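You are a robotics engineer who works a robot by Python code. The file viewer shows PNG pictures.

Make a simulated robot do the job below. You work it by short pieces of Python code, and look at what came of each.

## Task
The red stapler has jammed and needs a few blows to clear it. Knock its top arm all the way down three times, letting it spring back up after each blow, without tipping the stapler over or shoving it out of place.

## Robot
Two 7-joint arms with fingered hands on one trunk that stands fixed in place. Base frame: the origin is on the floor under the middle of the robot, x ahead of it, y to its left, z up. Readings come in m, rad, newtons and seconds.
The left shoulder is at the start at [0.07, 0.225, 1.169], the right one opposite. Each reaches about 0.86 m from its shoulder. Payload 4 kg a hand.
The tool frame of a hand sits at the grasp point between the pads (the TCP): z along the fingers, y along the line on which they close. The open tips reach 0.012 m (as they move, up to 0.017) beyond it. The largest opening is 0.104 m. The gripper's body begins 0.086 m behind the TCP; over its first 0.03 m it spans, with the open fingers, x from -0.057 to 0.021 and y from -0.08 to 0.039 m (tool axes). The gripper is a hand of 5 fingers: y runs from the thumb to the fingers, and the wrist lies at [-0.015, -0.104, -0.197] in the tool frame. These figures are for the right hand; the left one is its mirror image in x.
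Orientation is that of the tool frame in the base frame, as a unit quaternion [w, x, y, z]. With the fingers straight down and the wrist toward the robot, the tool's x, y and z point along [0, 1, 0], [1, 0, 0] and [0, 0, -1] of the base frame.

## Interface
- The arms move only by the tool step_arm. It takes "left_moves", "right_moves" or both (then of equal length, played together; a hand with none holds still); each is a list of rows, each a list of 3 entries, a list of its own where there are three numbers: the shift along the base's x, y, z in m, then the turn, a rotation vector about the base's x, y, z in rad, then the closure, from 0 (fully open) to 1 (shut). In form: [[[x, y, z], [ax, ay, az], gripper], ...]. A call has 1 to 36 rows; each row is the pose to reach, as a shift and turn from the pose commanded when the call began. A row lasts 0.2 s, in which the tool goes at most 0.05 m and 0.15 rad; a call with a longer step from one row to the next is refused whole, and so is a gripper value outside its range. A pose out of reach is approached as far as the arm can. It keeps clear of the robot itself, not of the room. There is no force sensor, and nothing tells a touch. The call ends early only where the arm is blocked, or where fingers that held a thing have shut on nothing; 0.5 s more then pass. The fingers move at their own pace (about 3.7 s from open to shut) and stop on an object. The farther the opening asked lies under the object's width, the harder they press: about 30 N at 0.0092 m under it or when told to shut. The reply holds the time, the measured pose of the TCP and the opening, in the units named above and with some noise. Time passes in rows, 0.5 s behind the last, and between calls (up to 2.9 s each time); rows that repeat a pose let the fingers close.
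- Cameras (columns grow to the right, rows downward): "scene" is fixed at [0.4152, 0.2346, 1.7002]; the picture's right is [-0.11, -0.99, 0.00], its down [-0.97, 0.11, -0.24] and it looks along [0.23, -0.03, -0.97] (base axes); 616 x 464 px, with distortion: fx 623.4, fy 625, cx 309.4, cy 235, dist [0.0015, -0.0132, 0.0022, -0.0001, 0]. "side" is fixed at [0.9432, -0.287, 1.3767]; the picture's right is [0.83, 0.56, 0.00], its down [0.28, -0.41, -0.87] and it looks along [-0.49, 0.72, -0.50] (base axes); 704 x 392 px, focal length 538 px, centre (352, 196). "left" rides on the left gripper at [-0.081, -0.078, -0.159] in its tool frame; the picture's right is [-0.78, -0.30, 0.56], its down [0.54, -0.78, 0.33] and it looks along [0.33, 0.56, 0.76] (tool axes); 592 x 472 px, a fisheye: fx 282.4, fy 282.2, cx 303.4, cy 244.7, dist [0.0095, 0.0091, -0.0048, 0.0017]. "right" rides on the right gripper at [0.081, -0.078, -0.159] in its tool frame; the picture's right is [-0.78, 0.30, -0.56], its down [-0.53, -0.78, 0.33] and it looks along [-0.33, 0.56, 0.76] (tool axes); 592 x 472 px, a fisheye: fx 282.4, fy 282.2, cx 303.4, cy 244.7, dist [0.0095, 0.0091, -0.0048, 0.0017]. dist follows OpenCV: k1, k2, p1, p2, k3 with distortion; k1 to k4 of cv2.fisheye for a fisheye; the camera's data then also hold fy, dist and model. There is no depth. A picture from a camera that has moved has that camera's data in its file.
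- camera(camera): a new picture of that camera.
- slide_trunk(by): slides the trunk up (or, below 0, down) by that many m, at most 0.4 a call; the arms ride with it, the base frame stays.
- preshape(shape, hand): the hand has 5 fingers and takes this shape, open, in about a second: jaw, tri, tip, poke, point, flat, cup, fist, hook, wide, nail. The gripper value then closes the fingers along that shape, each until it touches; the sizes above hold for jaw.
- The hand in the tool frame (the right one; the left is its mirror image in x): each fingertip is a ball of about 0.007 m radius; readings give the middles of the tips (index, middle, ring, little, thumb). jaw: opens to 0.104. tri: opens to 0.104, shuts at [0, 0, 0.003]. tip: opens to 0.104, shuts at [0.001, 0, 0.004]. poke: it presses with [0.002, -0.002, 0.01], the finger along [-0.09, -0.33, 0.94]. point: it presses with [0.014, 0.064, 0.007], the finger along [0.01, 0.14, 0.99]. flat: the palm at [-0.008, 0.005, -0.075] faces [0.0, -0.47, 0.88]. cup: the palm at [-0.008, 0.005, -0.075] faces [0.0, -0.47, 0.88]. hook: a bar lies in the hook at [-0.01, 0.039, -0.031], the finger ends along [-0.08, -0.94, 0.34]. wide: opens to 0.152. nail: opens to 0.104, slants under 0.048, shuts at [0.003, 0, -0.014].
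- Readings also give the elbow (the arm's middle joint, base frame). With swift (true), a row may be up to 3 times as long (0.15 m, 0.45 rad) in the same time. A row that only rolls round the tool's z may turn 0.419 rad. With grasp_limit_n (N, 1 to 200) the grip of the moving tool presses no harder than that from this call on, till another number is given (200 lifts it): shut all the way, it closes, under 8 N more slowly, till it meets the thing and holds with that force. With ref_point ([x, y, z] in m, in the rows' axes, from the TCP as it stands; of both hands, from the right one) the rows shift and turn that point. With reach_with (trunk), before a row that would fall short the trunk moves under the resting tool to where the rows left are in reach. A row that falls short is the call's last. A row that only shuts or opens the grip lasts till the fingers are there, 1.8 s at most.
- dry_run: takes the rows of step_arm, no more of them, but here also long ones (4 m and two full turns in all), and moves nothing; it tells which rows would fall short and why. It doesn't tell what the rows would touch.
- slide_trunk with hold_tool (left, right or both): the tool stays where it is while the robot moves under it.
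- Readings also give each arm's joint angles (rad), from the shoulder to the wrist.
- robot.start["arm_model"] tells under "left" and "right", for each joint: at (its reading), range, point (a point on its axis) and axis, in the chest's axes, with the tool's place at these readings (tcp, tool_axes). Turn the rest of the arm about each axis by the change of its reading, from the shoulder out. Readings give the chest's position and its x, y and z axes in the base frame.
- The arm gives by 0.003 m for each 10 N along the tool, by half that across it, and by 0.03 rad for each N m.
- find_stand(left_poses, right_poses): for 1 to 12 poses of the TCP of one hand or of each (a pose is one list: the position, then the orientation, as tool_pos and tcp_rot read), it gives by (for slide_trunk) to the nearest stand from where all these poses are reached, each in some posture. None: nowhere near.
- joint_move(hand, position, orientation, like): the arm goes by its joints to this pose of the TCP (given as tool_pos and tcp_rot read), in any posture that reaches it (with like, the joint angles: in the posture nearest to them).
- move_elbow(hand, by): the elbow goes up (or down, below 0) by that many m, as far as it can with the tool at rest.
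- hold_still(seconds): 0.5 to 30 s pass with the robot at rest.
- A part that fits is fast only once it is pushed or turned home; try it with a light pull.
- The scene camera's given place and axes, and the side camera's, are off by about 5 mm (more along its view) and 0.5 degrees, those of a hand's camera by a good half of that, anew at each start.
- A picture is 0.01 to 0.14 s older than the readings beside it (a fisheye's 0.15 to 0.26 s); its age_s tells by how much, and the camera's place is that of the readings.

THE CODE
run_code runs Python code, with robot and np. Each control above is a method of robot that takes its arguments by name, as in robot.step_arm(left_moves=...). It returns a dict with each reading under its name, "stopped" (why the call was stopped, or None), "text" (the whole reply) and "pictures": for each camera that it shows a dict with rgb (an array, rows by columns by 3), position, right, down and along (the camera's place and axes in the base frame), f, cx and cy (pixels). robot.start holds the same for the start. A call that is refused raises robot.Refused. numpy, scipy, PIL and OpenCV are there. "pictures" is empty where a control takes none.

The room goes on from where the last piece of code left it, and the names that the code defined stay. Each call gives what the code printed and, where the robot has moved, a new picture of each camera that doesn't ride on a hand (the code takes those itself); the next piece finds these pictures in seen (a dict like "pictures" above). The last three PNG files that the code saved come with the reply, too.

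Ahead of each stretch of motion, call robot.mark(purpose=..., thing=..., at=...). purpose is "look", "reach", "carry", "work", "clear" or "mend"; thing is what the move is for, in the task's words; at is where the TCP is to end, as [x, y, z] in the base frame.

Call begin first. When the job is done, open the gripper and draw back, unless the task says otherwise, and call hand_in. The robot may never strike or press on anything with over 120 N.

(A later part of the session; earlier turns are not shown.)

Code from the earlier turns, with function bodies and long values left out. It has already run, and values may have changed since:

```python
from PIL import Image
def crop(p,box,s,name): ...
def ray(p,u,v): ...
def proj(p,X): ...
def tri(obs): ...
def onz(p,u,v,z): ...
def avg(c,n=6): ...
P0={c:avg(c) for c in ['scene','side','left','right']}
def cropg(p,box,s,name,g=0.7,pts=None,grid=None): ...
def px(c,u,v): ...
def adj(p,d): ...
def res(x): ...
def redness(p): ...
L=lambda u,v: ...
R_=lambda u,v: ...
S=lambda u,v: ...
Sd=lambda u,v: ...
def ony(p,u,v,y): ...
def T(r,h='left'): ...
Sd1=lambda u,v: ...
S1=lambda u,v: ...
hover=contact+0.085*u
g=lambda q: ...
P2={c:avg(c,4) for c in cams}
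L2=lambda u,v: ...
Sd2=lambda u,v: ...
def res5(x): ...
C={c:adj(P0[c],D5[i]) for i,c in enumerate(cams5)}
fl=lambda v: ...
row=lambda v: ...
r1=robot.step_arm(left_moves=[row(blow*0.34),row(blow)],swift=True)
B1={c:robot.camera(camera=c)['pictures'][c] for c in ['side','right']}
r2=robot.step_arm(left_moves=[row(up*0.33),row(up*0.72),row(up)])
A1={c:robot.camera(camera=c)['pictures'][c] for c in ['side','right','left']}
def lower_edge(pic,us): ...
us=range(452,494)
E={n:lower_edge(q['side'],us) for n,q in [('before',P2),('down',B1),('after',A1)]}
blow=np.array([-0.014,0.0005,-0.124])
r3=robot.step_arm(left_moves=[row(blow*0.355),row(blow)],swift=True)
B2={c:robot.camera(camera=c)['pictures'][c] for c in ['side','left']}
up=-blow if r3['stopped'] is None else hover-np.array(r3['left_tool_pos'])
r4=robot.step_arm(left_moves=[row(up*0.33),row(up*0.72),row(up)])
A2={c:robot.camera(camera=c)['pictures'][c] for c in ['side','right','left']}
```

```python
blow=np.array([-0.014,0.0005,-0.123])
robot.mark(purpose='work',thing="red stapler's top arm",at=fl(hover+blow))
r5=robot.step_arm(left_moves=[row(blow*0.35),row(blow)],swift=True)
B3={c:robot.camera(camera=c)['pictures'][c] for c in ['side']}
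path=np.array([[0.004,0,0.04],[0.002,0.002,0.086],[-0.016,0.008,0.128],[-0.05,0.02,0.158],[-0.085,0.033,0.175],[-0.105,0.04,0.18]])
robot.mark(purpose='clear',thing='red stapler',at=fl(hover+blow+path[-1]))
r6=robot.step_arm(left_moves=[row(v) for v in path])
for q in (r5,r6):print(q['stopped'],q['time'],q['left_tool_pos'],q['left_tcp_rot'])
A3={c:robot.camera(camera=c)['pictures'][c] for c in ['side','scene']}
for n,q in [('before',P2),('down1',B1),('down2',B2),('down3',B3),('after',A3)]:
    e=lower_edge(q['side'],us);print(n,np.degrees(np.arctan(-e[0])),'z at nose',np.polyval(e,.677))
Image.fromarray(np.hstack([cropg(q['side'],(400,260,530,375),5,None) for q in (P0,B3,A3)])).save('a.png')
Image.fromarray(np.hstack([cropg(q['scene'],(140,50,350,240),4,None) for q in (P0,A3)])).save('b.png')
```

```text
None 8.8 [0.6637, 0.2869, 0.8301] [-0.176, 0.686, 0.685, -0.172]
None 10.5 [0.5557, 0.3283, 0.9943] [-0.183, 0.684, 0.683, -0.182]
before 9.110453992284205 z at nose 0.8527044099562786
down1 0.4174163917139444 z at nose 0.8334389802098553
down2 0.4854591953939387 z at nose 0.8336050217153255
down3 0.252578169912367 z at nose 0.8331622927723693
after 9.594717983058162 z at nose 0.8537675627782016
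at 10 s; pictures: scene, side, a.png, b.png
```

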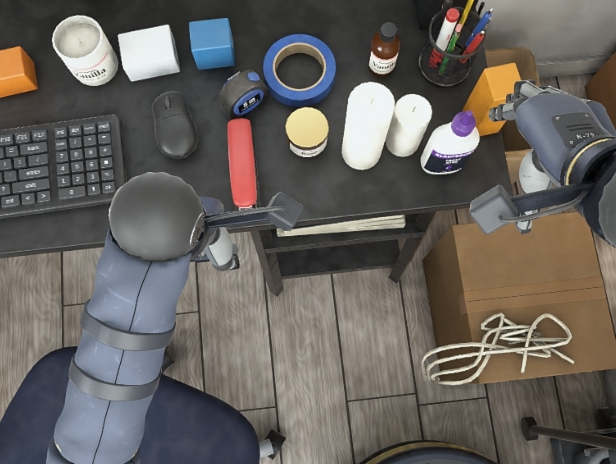

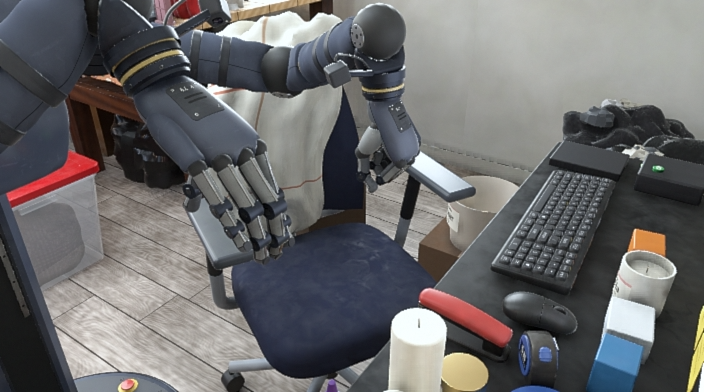

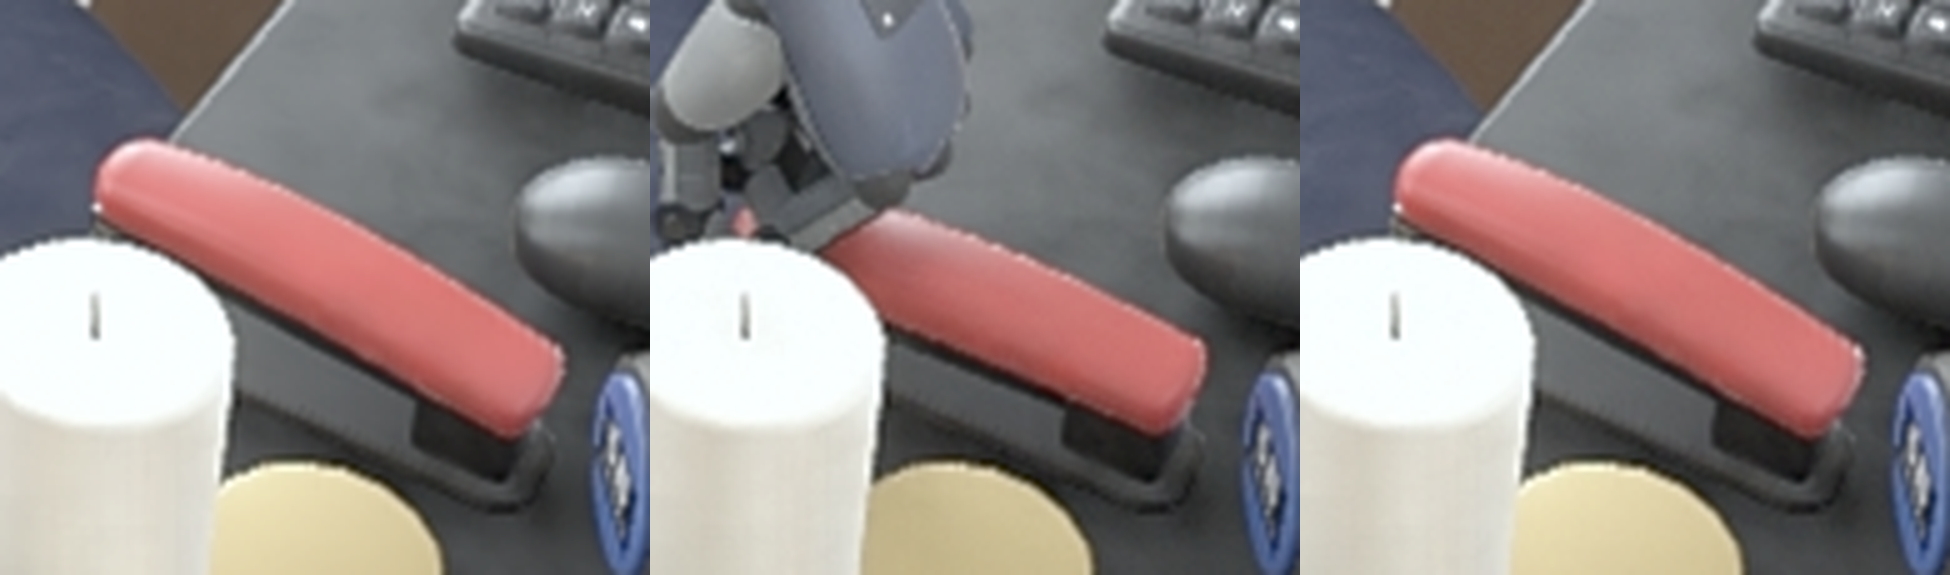

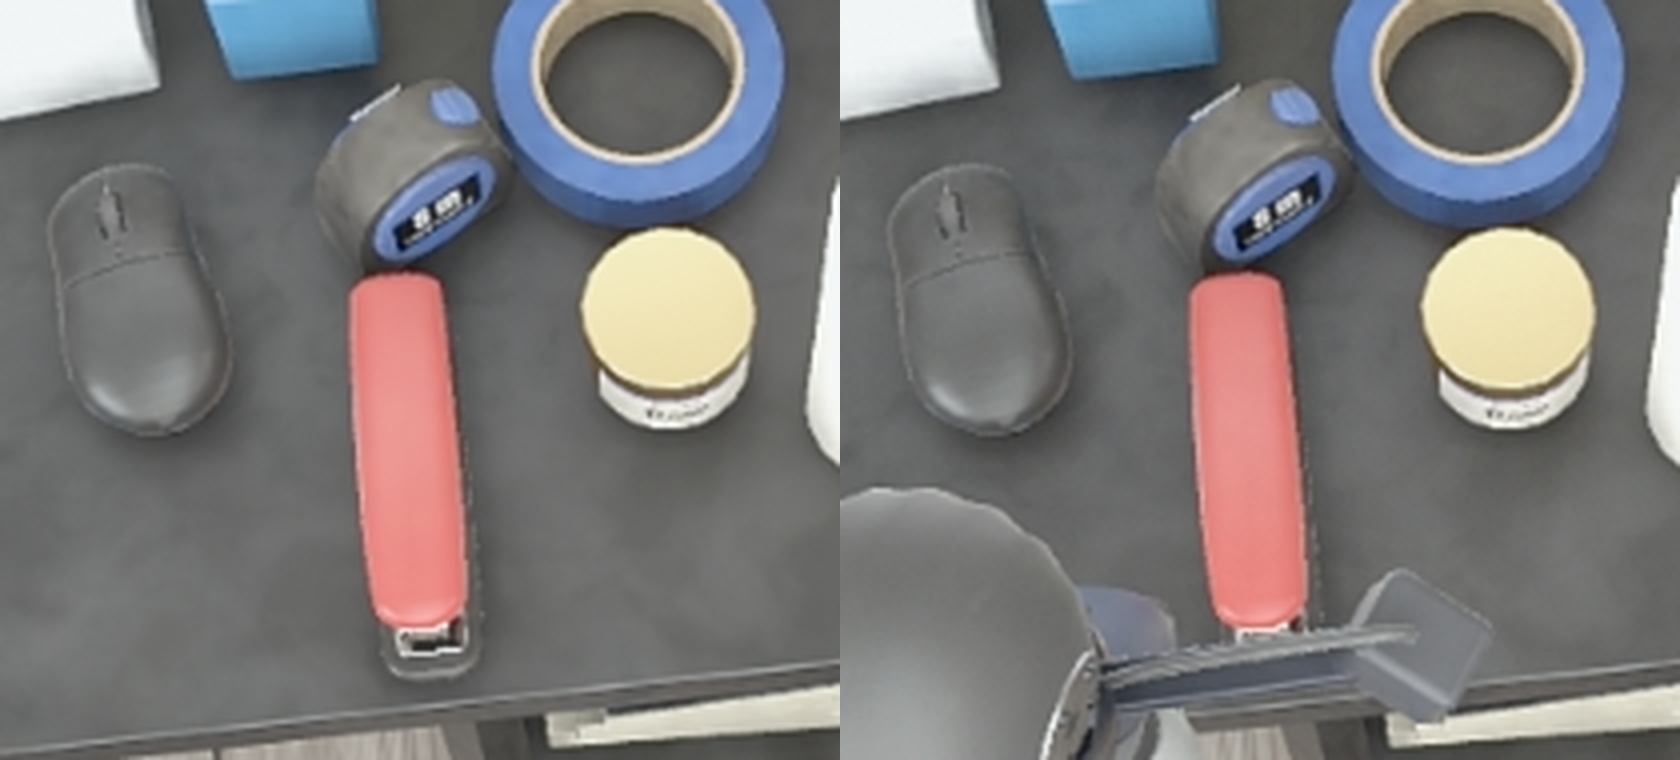

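```python
robot.mark(purpose='clear',thing='red stapler',at=fl(r6['left_tool_pos']))
r7=robot.preshape(shape='jaw',hand='left')
print(r7['stopped'],r7['left_opening'],r7['left_tool_pos'])
```

```text
None 0.0921 [0.5555, 0.3278, 0.9942]
at 12 s; pictures: scene, side
```

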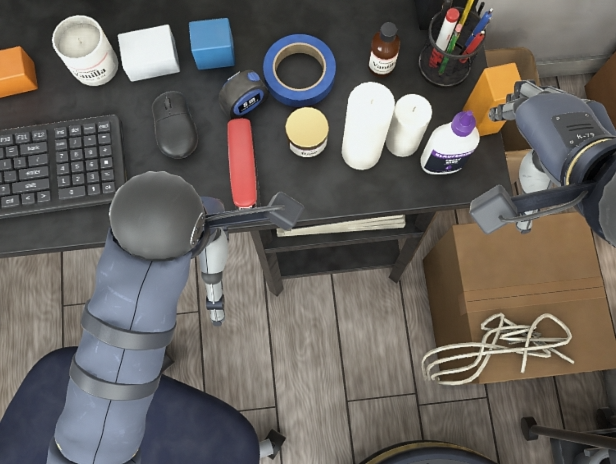

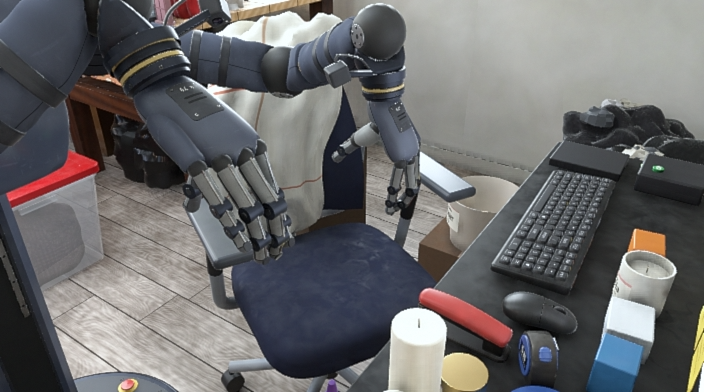

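Request:
hand_in()

```text
Handed in.
```

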